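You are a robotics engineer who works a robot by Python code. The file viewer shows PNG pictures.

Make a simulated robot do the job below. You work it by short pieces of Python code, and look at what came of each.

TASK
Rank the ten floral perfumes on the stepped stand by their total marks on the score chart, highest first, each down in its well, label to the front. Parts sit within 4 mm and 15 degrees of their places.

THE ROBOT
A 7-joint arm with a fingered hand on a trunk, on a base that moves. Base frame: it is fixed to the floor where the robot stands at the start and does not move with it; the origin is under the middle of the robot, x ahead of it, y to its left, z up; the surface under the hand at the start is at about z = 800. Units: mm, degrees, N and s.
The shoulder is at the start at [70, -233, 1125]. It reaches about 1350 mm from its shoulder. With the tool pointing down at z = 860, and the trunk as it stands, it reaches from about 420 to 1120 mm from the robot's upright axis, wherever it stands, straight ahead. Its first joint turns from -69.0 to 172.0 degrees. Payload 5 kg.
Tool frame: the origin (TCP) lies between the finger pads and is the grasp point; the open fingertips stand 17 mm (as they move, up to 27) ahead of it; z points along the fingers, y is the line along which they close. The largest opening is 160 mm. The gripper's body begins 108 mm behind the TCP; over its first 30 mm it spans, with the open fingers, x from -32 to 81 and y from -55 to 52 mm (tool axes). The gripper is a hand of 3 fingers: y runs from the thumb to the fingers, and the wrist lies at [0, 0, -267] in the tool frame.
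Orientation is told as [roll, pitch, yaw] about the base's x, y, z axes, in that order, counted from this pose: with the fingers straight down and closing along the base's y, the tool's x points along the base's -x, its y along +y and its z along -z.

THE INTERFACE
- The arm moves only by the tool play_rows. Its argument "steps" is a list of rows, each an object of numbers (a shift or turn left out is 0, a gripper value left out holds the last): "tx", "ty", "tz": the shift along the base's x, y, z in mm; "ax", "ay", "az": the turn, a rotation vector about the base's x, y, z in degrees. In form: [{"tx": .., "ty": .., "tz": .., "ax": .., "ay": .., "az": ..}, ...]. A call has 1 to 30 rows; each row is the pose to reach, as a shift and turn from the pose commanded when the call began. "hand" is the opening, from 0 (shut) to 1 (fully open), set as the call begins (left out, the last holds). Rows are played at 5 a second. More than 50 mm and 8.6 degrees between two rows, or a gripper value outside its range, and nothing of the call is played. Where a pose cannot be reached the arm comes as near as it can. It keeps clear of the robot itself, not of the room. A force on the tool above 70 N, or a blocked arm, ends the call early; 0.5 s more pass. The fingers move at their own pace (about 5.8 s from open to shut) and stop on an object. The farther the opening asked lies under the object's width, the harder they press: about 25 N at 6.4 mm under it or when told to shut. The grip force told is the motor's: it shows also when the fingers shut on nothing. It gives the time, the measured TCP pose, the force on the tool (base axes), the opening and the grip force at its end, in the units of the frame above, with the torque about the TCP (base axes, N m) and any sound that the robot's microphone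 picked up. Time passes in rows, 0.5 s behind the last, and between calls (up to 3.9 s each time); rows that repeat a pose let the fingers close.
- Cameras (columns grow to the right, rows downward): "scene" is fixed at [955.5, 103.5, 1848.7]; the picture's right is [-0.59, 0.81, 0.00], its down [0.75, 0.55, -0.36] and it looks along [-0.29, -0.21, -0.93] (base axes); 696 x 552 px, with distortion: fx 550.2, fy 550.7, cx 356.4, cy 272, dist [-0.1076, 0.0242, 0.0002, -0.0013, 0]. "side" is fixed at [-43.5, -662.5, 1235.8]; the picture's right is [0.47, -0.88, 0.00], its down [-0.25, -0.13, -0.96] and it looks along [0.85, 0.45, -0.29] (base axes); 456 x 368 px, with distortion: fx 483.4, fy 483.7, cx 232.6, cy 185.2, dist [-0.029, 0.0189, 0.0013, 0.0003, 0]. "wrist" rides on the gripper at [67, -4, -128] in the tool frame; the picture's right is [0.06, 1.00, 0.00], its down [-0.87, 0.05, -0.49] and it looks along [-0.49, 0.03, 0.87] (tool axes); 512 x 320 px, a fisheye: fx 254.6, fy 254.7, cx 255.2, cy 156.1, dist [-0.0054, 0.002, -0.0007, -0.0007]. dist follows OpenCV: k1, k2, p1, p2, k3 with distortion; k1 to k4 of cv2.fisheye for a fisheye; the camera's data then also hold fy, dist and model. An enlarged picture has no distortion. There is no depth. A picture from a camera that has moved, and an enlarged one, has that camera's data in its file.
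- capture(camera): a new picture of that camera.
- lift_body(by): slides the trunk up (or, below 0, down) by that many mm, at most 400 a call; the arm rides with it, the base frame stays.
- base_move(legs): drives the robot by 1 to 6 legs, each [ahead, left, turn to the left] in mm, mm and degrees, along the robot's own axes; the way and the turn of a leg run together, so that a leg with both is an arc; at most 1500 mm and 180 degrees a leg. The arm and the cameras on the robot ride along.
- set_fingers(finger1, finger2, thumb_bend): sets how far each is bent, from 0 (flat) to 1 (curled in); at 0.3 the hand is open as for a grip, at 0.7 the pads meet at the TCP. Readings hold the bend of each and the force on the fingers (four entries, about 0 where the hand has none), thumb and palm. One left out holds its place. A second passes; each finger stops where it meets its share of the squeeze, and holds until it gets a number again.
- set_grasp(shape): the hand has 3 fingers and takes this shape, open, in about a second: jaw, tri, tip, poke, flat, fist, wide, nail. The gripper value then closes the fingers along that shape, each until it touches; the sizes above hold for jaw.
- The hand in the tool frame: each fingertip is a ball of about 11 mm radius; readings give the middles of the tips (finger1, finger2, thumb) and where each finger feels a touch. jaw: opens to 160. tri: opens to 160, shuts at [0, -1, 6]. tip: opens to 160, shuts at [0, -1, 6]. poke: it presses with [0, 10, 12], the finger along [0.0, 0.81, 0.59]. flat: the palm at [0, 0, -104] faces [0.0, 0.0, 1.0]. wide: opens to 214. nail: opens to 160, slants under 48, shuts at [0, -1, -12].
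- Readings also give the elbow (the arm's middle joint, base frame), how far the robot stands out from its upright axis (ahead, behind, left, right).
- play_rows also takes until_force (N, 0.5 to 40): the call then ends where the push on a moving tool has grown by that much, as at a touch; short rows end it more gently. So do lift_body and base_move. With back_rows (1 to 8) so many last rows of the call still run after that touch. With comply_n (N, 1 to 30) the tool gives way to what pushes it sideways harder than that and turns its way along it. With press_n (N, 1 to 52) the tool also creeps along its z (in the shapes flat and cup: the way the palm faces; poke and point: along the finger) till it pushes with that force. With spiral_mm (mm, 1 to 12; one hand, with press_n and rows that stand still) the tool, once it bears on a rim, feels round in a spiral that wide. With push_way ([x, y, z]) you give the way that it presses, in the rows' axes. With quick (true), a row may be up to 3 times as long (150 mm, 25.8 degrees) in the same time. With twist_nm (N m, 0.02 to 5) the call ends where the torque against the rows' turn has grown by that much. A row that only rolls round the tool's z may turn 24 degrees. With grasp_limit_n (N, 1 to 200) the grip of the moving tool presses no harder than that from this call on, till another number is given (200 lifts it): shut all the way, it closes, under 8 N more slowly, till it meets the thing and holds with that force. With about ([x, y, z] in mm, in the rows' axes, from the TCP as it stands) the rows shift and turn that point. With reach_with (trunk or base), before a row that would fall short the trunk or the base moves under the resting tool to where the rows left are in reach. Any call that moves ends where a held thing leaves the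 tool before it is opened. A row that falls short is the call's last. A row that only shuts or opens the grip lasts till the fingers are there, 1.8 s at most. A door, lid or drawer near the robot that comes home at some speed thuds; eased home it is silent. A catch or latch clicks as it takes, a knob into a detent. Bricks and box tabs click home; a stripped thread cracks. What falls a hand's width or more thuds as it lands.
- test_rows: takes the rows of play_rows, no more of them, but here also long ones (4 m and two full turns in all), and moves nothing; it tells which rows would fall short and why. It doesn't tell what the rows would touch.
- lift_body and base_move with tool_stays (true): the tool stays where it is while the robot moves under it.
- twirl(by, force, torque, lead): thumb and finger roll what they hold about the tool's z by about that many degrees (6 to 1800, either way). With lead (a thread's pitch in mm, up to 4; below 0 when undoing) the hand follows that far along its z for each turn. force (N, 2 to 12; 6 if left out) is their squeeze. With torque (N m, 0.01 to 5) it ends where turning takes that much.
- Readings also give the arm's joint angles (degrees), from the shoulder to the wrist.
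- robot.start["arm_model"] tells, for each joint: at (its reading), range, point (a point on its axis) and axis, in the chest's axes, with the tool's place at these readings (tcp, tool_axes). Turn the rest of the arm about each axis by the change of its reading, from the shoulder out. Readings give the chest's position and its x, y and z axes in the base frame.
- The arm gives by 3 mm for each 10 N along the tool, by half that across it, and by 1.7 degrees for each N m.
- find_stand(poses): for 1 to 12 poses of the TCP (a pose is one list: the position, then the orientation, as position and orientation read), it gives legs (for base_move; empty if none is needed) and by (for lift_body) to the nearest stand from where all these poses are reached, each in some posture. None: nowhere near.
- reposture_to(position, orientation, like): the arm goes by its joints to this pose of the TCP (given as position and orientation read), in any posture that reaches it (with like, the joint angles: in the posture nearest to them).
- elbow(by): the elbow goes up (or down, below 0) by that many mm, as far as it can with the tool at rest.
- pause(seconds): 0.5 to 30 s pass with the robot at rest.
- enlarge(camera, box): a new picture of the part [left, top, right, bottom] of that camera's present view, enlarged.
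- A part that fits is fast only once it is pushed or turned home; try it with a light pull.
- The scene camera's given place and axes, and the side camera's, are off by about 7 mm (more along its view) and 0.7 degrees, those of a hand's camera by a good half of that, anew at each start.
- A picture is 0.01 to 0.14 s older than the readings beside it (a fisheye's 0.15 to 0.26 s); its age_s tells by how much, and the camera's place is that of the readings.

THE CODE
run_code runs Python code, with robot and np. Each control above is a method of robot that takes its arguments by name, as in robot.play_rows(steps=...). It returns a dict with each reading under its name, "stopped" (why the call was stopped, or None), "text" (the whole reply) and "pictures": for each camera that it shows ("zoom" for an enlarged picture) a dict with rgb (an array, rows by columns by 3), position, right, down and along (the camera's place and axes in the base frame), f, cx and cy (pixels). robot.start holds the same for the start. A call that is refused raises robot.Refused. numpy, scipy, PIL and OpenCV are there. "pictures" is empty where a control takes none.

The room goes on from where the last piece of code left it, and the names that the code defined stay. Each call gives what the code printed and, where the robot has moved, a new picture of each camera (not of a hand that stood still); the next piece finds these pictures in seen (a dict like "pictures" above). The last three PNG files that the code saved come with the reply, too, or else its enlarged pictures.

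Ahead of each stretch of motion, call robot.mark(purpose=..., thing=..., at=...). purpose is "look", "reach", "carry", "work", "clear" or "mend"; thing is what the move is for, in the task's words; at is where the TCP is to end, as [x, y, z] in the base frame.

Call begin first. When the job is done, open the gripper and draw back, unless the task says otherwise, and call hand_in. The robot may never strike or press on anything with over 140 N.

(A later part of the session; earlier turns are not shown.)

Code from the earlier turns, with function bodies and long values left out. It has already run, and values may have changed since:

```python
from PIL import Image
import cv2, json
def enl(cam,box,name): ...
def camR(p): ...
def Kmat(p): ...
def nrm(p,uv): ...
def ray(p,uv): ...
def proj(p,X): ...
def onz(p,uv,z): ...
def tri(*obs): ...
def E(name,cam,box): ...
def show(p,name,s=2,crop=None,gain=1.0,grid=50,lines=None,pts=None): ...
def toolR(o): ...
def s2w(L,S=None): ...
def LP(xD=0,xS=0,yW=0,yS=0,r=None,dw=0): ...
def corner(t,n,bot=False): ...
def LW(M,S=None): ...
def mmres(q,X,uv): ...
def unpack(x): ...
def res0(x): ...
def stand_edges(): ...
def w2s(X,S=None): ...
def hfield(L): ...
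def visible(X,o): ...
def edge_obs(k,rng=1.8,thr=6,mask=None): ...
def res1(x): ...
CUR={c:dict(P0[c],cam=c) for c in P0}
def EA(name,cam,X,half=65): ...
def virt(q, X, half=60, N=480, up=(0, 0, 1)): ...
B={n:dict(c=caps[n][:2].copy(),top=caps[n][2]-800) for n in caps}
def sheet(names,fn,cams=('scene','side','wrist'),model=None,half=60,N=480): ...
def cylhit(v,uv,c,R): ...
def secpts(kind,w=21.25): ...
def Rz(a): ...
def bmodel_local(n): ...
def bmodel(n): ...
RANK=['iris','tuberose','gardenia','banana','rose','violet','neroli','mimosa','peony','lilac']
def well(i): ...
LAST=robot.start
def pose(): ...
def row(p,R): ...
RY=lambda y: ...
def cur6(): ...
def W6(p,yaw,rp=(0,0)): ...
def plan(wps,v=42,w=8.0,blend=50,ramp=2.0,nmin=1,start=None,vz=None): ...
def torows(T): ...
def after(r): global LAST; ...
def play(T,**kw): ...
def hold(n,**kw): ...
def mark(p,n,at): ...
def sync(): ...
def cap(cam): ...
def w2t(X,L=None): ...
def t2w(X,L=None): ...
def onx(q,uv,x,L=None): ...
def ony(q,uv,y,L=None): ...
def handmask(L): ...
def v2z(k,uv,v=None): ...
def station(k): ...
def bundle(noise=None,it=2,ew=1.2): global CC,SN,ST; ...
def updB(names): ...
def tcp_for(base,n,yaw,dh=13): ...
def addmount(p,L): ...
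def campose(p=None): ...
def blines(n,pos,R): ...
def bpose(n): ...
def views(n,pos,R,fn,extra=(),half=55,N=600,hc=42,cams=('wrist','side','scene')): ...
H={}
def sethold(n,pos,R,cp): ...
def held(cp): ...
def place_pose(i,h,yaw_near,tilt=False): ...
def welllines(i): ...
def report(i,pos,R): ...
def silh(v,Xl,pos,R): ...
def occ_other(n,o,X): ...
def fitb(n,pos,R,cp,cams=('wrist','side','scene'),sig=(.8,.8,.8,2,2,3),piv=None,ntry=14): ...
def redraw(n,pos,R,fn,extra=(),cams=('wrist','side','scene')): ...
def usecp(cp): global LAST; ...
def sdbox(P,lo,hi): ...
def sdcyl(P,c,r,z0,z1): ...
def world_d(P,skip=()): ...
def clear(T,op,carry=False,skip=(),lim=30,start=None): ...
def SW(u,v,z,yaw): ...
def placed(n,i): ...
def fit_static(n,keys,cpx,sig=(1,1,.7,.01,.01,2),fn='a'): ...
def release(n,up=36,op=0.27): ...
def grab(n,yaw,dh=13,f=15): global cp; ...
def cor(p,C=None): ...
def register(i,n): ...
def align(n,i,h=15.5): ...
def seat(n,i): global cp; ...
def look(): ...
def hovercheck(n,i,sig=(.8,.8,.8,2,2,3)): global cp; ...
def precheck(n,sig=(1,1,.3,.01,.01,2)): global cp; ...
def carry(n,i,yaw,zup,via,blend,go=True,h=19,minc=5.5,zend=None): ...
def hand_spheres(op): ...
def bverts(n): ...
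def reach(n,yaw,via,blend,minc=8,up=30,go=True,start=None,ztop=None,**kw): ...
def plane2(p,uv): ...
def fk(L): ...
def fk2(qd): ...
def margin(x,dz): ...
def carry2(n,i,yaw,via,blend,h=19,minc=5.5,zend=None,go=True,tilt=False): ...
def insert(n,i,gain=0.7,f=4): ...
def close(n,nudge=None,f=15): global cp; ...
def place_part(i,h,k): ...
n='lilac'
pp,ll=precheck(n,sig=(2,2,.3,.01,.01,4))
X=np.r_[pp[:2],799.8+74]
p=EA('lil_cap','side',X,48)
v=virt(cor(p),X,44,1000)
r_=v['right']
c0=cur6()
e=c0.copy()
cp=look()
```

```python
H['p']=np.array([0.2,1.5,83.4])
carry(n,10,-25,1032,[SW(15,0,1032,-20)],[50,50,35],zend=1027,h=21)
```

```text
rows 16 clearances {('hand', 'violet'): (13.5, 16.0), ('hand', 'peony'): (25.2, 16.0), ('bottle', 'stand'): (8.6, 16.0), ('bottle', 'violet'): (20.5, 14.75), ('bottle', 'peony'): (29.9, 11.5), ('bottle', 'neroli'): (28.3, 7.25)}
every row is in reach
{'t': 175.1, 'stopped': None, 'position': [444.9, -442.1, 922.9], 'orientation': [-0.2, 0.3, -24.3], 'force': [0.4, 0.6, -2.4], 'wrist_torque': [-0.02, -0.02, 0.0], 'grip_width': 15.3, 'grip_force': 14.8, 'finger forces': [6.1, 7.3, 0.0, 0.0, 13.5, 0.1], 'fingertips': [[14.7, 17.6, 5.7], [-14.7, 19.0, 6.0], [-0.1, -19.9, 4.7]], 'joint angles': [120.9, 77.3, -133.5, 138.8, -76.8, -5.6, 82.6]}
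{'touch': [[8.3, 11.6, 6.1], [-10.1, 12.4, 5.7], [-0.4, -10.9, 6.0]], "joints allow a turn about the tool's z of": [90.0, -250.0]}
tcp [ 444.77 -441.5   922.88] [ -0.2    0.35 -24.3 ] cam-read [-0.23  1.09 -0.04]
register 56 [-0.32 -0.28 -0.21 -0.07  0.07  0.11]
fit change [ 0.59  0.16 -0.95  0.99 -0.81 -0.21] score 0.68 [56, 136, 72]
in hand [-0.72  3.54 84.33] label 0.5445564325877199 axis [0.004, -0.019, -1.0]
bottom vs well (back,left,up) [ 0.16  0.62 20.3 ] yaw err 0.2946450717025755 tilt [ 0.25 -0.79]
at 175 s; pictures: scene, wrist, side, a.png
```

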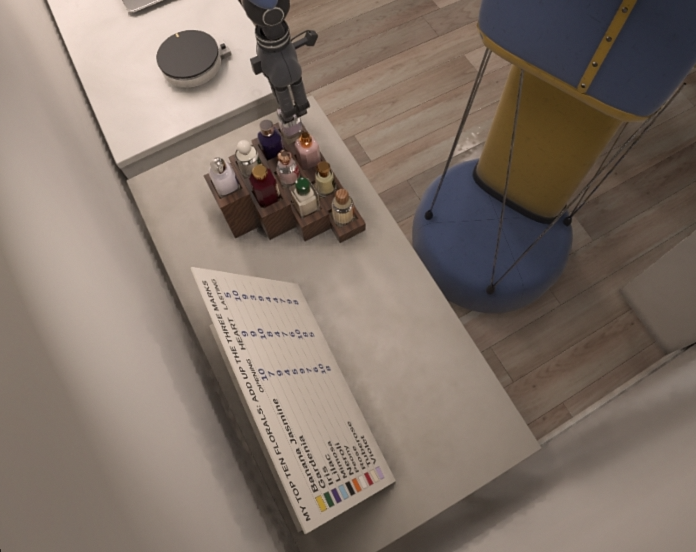

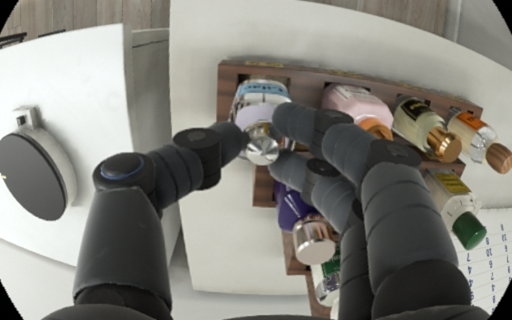

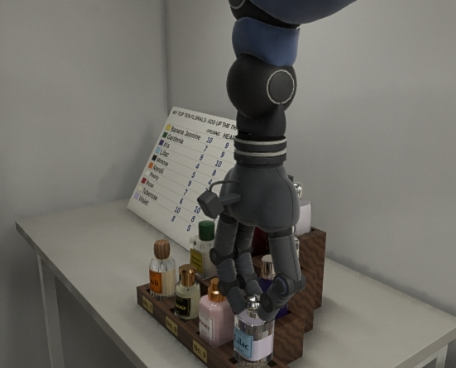

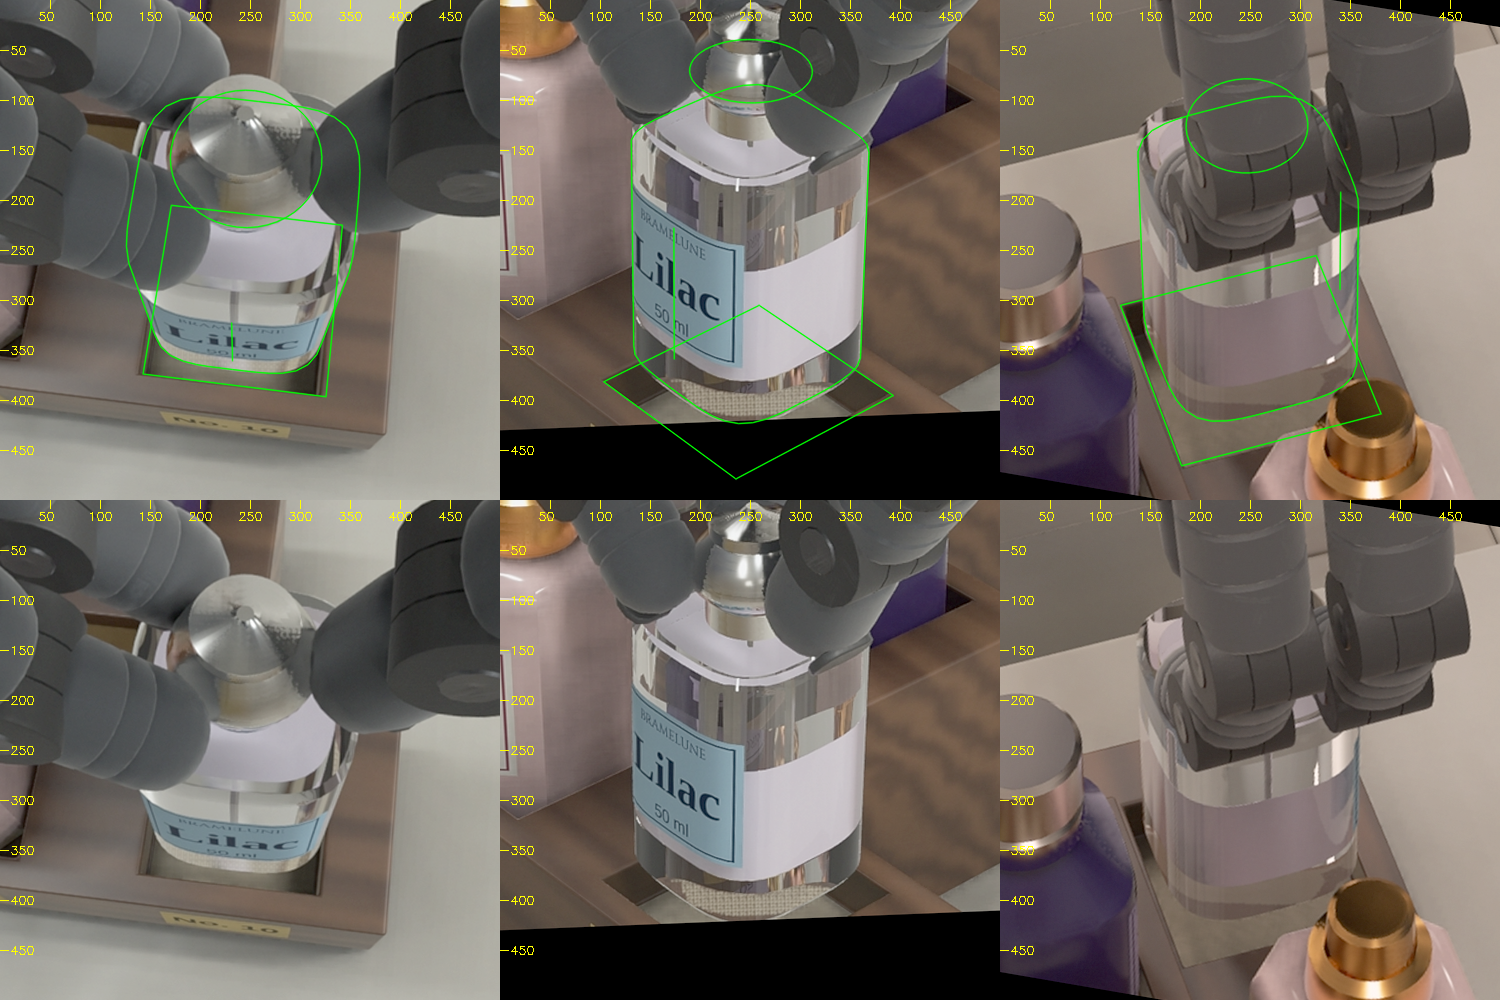

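```python
r=insert(n,10,gain=1.5); cp=look(); views(n,*held(cp),'b',extra=welllines(10),hc=40,half=62,N=500); report(10,*held(cp))
```

```text
{'t': 177.2, 'stopped': "stopped in row 8: the force on the tool changed by as much as was asked; the commanded pose now lies on the row's line, as far along as the tool got", 'position': [444.9, -441.5, 903.7], 'orientation': [-0.3, 0.4, -24.7], 'force': [0.3, 0.3, -0.6], 'wrist_torque': [-0.01, 0.0, 0.02], 'grip_width': 15.4, 'grip_force': 15.1, 'finger forces': [6.8, 7.9, 0.0, 0.1, 14.0, 0.0], 'fingertips': [[14.7, 17.6, 5.7], [-14.7, 19.0, 6.0], [0.3, -18.6, 5.0]], 'joint angles': [114.6, 77.7, -129.5, 138.0, -76.2, -7.9, 82.2]}
{'touch': [[8.2, 11.6, 6.3], [-9.8, 12.2, 6.5], [0.5, -9.4, 5.7]], "joints allow a turn about the tool's z of": [90.0, -250.0], 'stopped in row 8': "the force on the tool changed by as much as was asked; the commanded pose now lies on the row's line, as far along as the tool got"}
bottom above floor 1.1702113470629456
tcp [ 444.46 -441.22  902.7 ] [ -0.24   0.4  -24.69] cam-read [-0.79  0.51 -1.82]
bottom vs well (back,left,up) [0.61 1.   0.17] yaw err -0.16202973190894454 tilt [ 0.2  -0.87]
at 177 s; pictures: scene, wrist, side, b.png
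```

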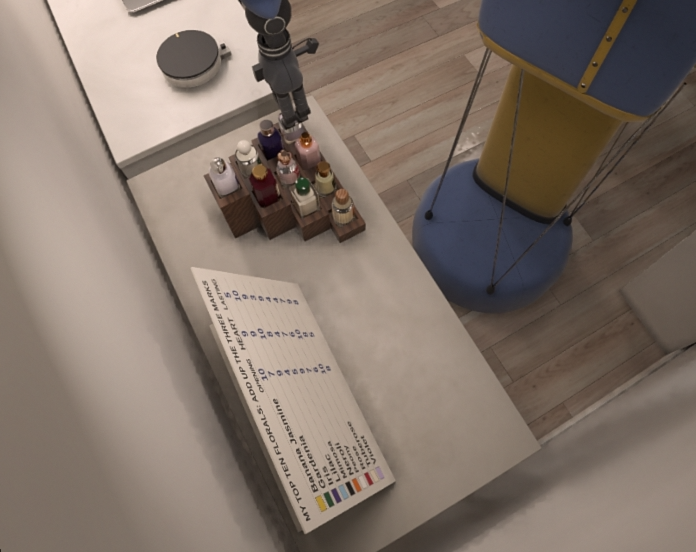

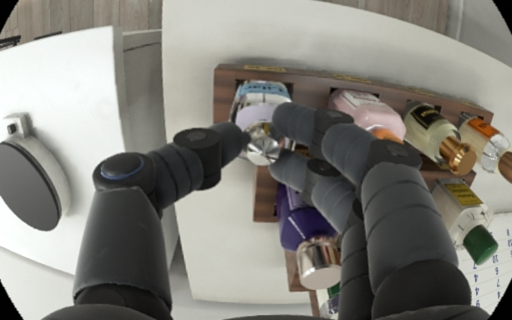

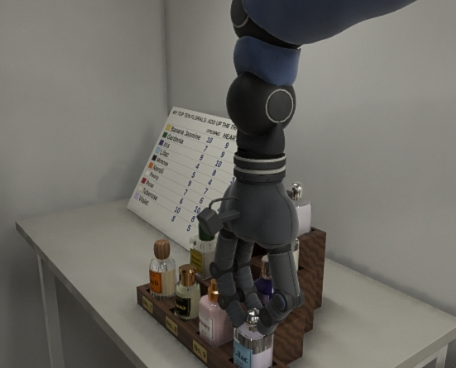

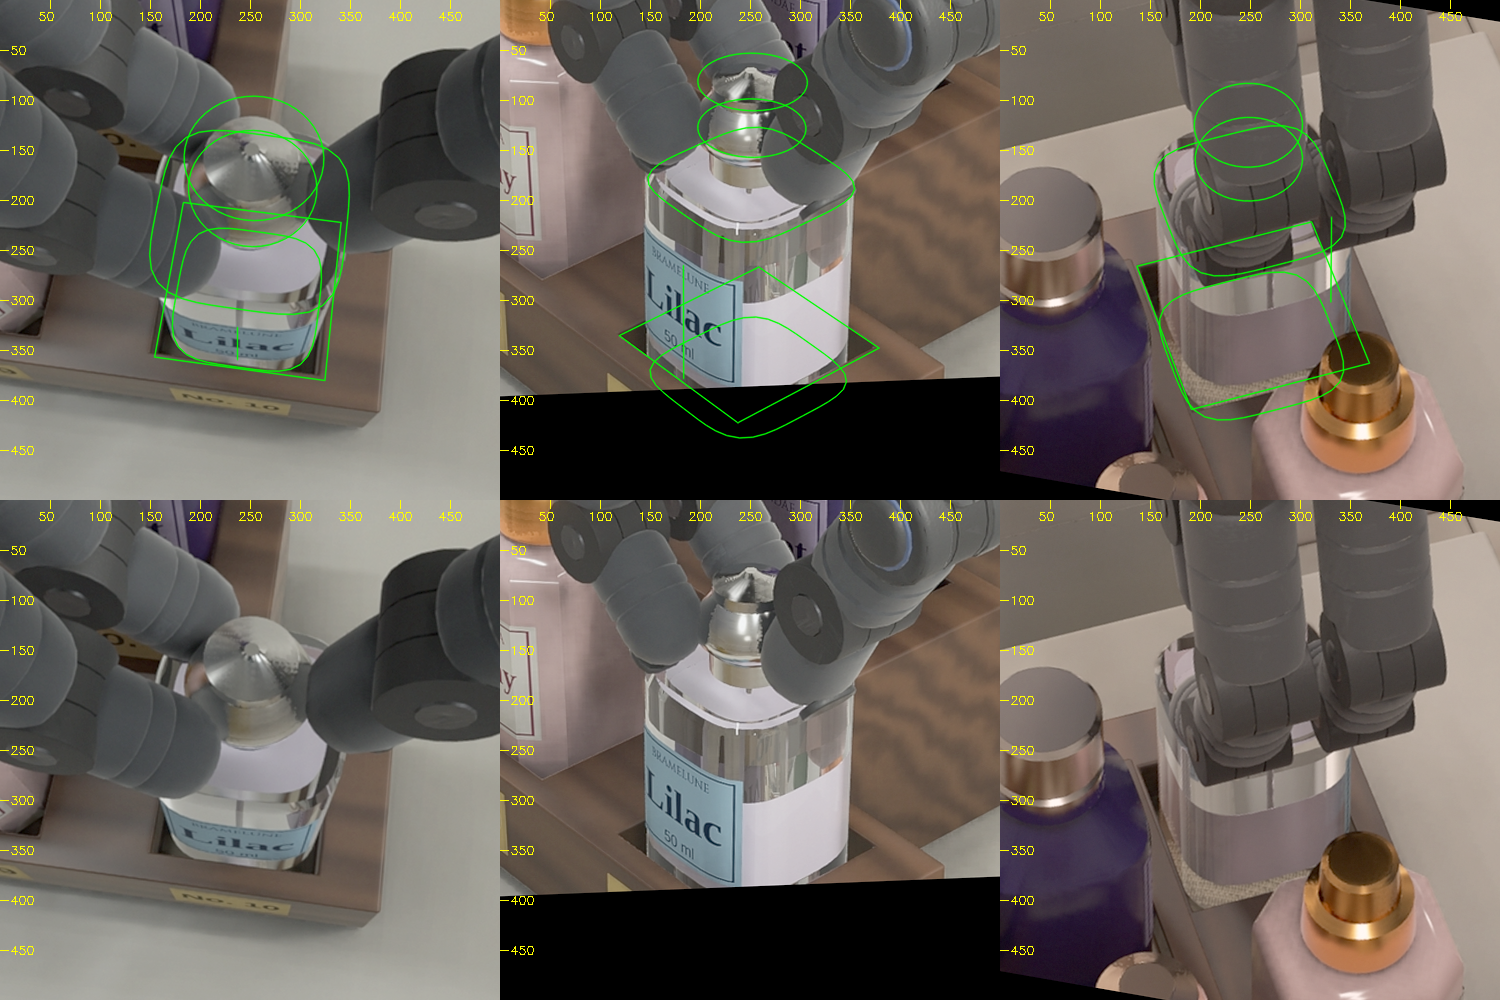

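```python
placed('lilac',10)
c0=cur6(); up=c0.copy(); up[2]=1010; e=SW(10,60,1120,-25)
T=np.vstack([c0,c0,plan([up,e],blend=[50],ramp=3,v=36)]); b=clear(T,38)
t=robot.test_rows(steps=torows(T))['text']; print(t); assert t.startswith('every row')
mark('clear','lilac',e); play(T,hand=0.24); cp=look()
p=E('fin_side','side',[125,170,335,368]); q=cor(p)
show(q,'a',3,gain=1.5,grid=0,lines=[proj(q,l) for m in RANK for l in [bmodel(m)[2],bmodel(m)[4]]])
p=EA('fin_wrist','wrist',s2w([100,0,90]),170); q=cor(p); show(q,'b',2.5,gain=1.3,grid=0,lines=[proj(q,bmodel(m)[4]) for m in RANK])
p=E('fin_scene','scene',[195,95,375,250]); q=cor(p); show(q,'c',2,gain=1.4,grid=0,lines=[proj(q,l) for m in RANK for l in bmodel(m)[1:3]])
```

```text
rows 14 clearances {('hand', 'stand'): (22.5, 2.0), ('hand', 'lilac'): (5.2, 0.0), ('hand', 'violet'): (12.3, 2.75), ('hand', 'peony'): (10.3, 0.0)}
every row is in reach
fingertips at the last pose, as now bent (base frame): [[494.0, -248.0, 1115.0], [522.0, -260.0, 1115.0], [493.0, -287.0, 1116.0]]
{'t': 181.4, 'stopped': None, 'position': [500.4, -270.9, 1123.0], 'orientation': [-0.2, -0.1, -24.7], 'force': [-0.2, -0.4, -0.2], 'wrist_torque': [0.05, 0.01, 0.03], 'grip_width': 37.4, 'grip_force': 0.0, 'finger forces': [0.0, 0.0, 0.0, 0.0, 0.1, 0.0], 'fingertips': [[15.2, 29.7, 7.4], [-14.9, 30.3, 7.3], [-0.1, -30.6, 5.0]], 'joint angles': [133.2, 52.6, -119.6, 141.1, -74.8, 20.2, 109.2]}
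{"joints allow a turn about the tool's z of": [60.0, -280.0]}
tcp [ 500.2  -270.99 1121.73] [ -0.19  -0.1  -24.66] cam-read [-0.36 -0.17 -2.31]
at 181 s; pictures: scene, wrist, side, a.png, b.png, c.png
```

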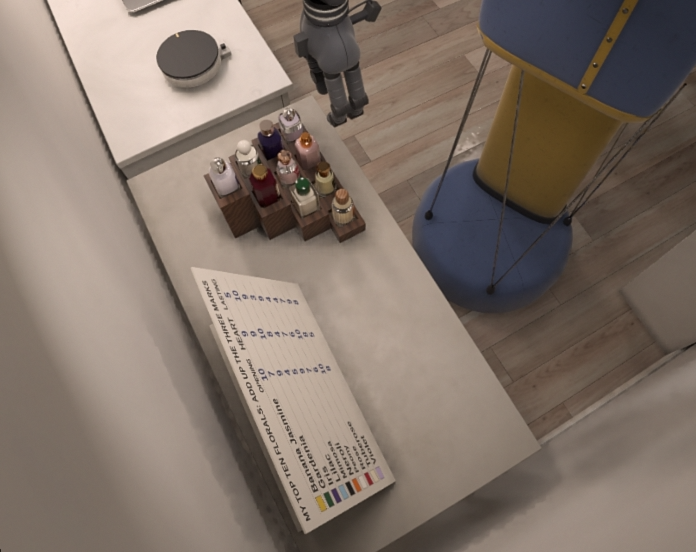

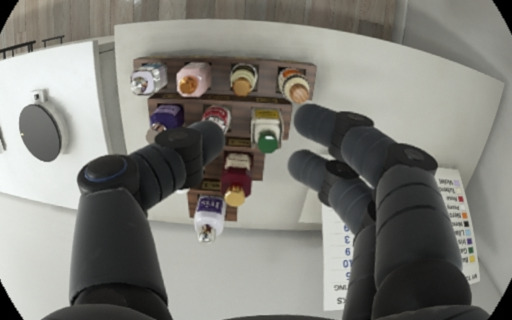

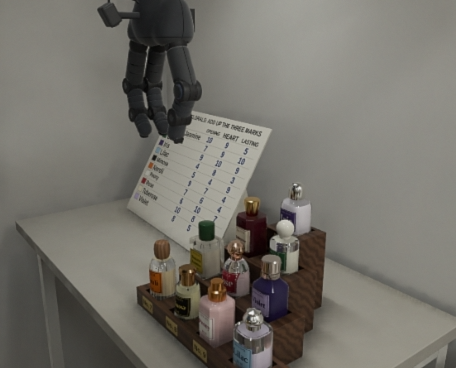

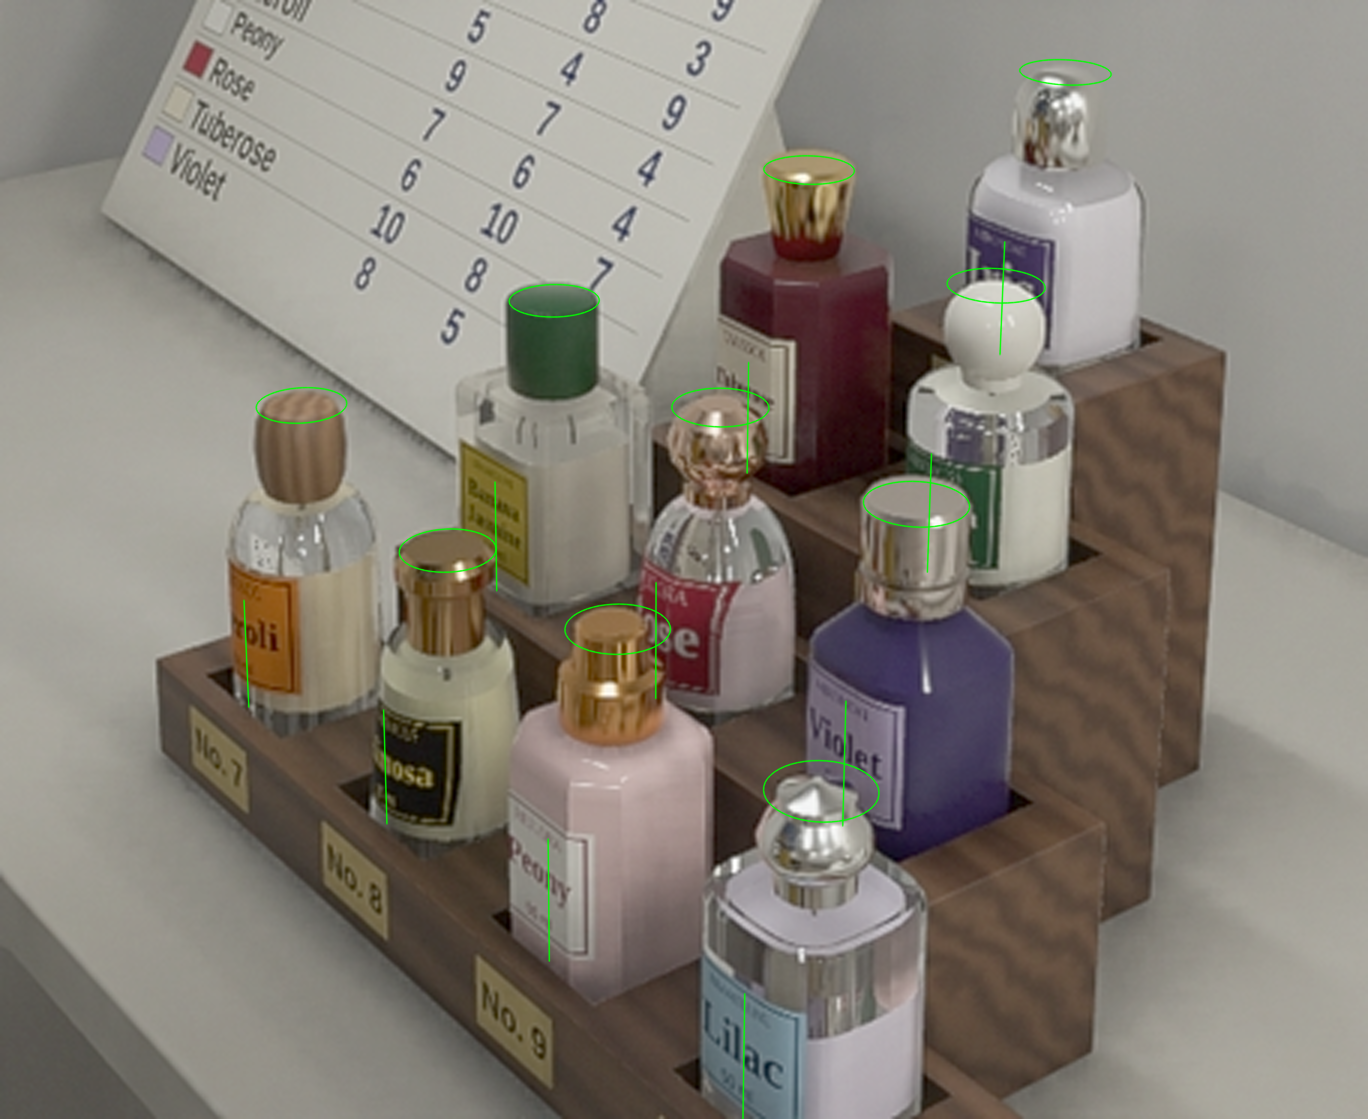

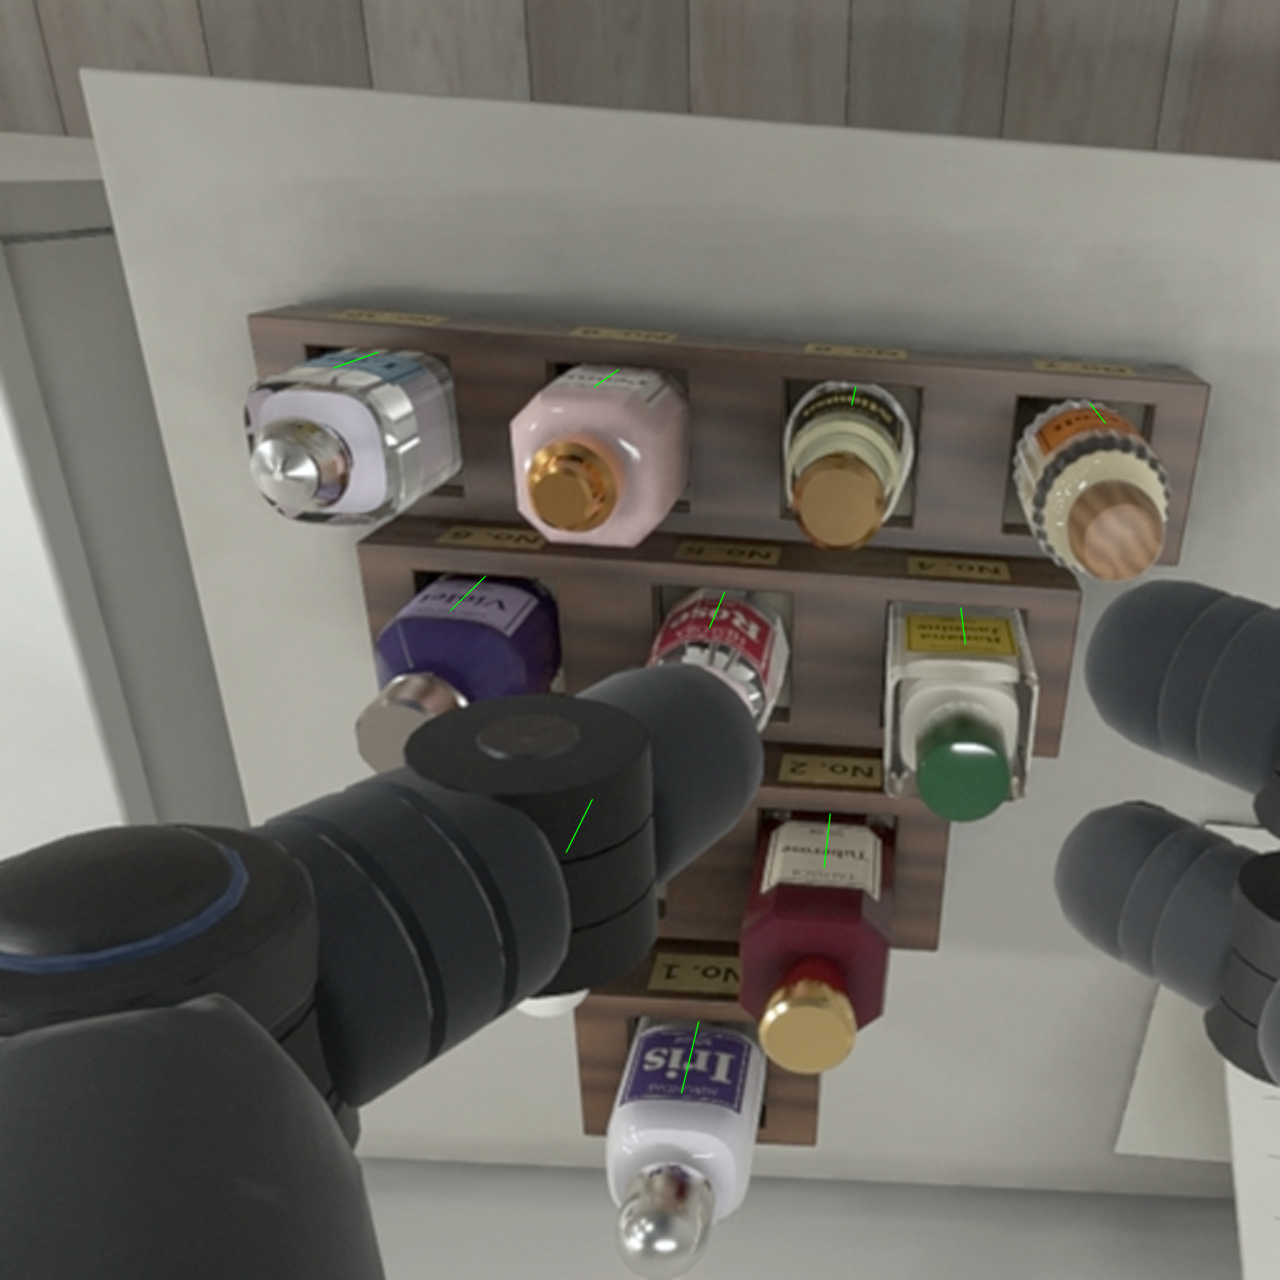

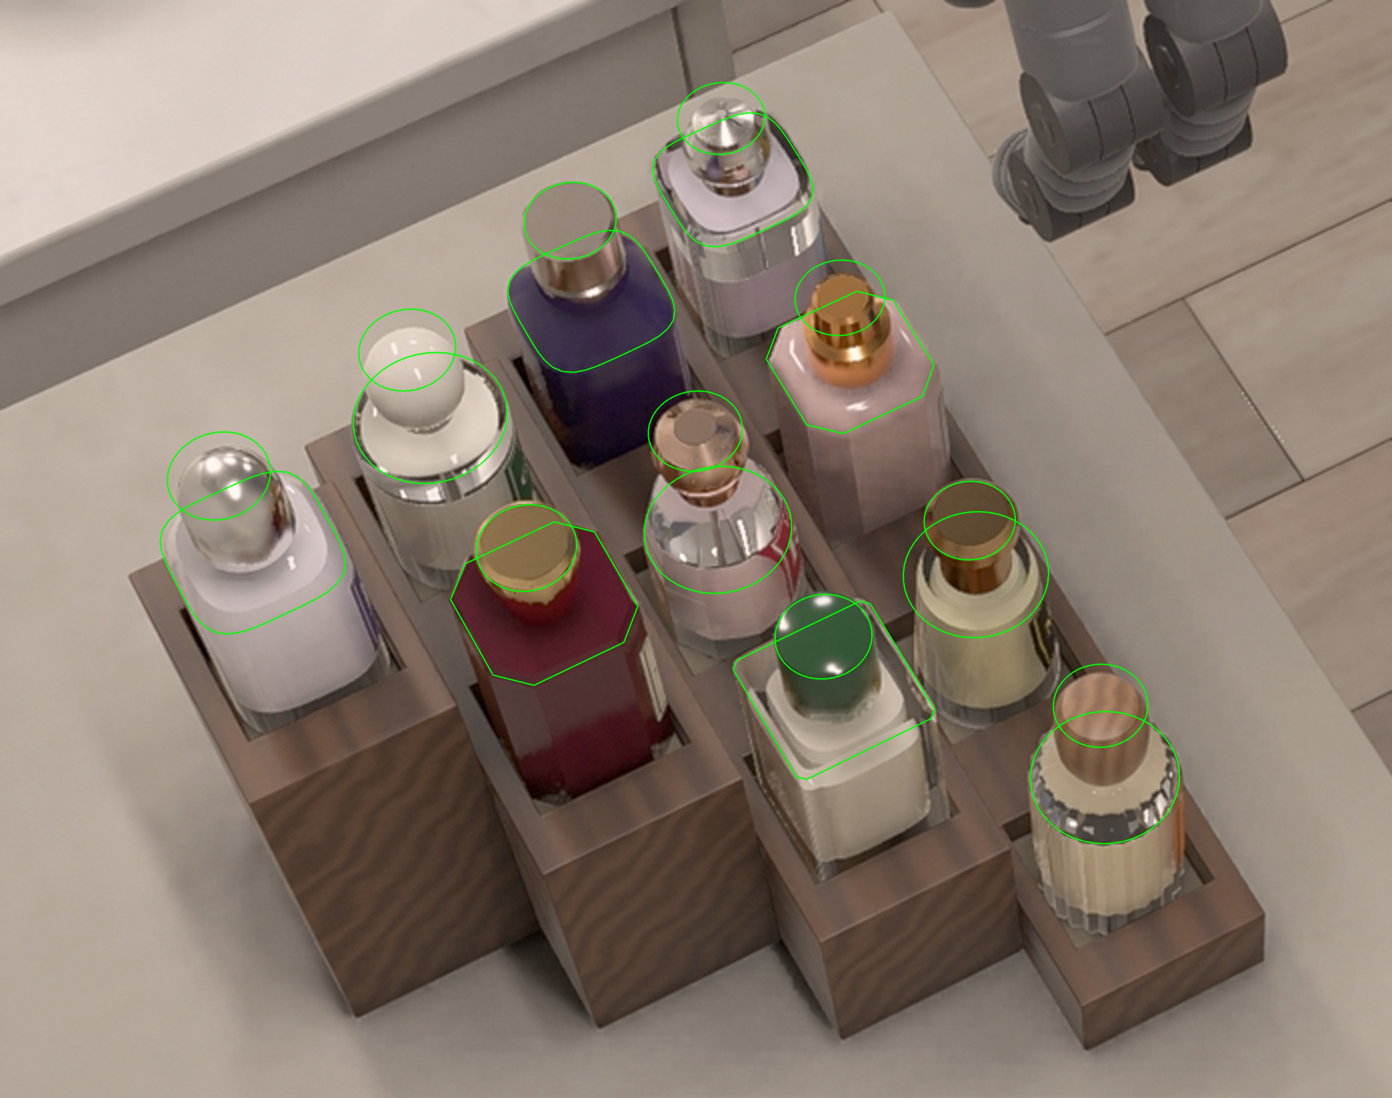

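```python
p=E('chart','scene',[180,255,410,540]); sc0=CUR['scene']
src=np.array([proj(p,(lambda o,d:o+800*d)(*ray(sc0,u)))[0] for u in [(305,533),(191.5,267.5),(299,283),(395,482)]],np.float32)
M=cv2.getPerspectiveTransform(src,np.array([(0,0),(1050,0),(1050,750),(0,750)],np.float32))
Image.fromarray(cv2.warpPerspective(p['rgb'],M,(1050,750),flags=cv2.INTER_CUBIC)).save('a.png')
views('gardenia',*bpose('gardenia'),'b',N=500,cams=('side','scene'))
```

```text
at 181 s; pictures: a.png, b.png
```

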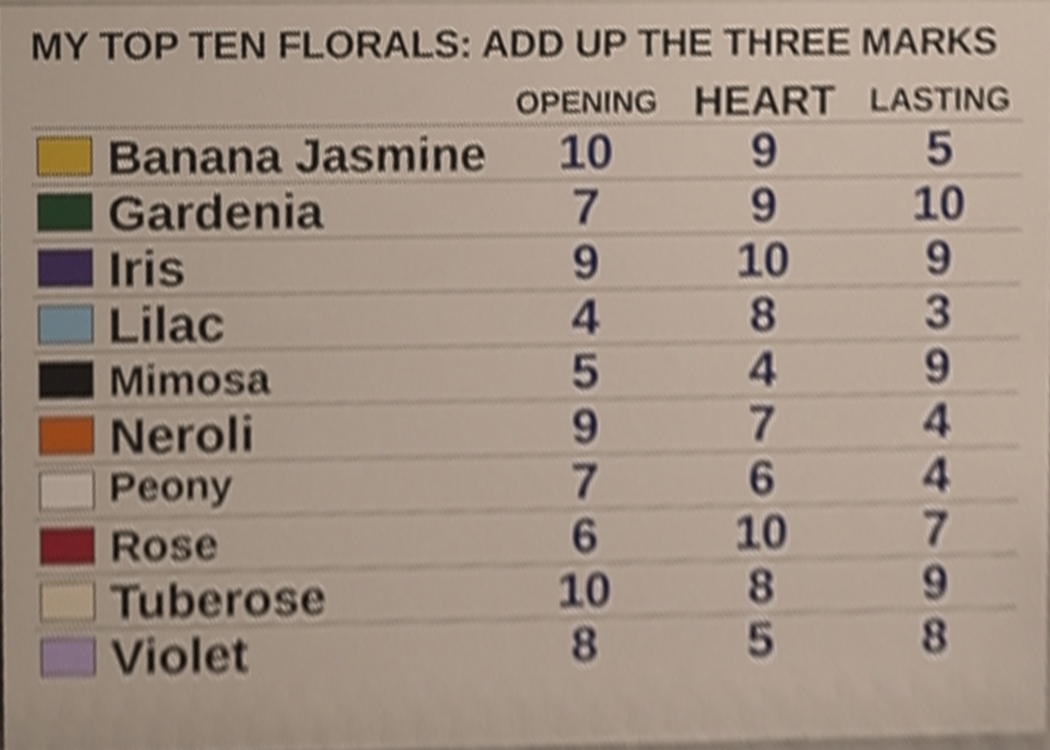

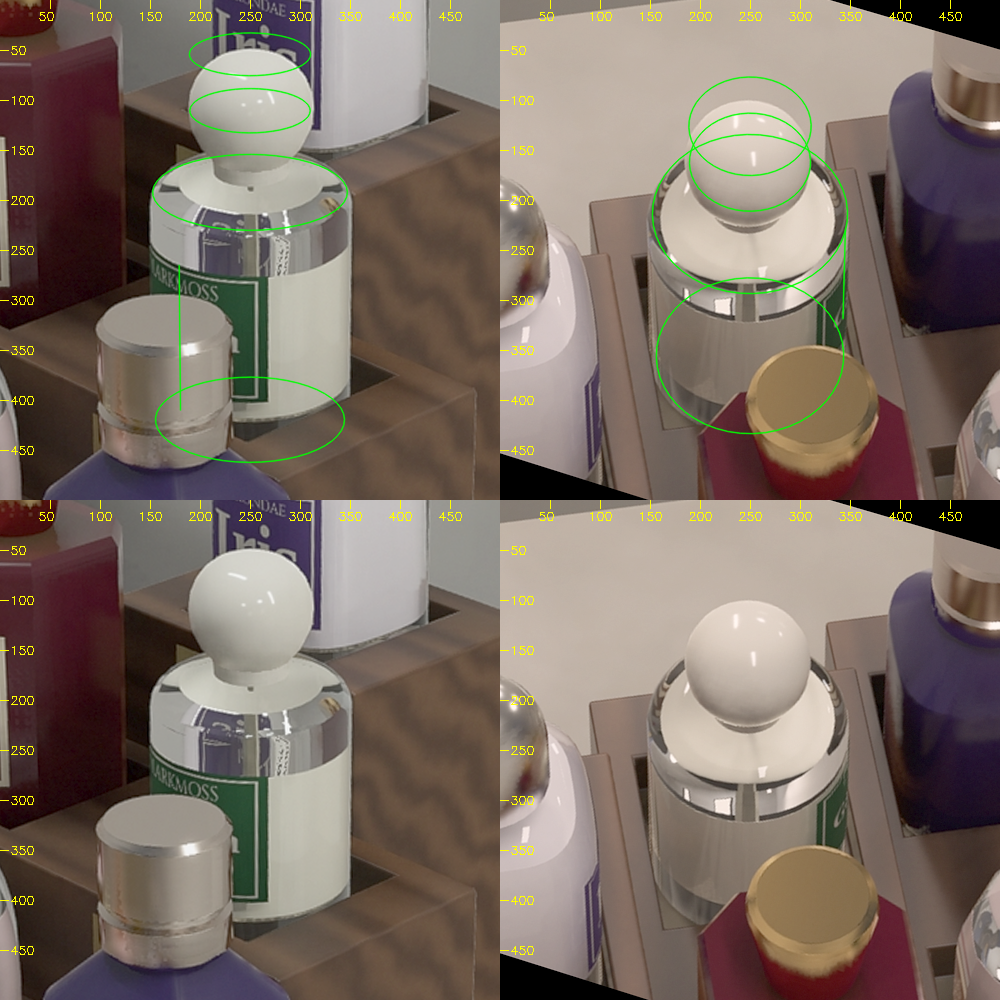

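Request:
hand_in()

```text
Handed in.
```

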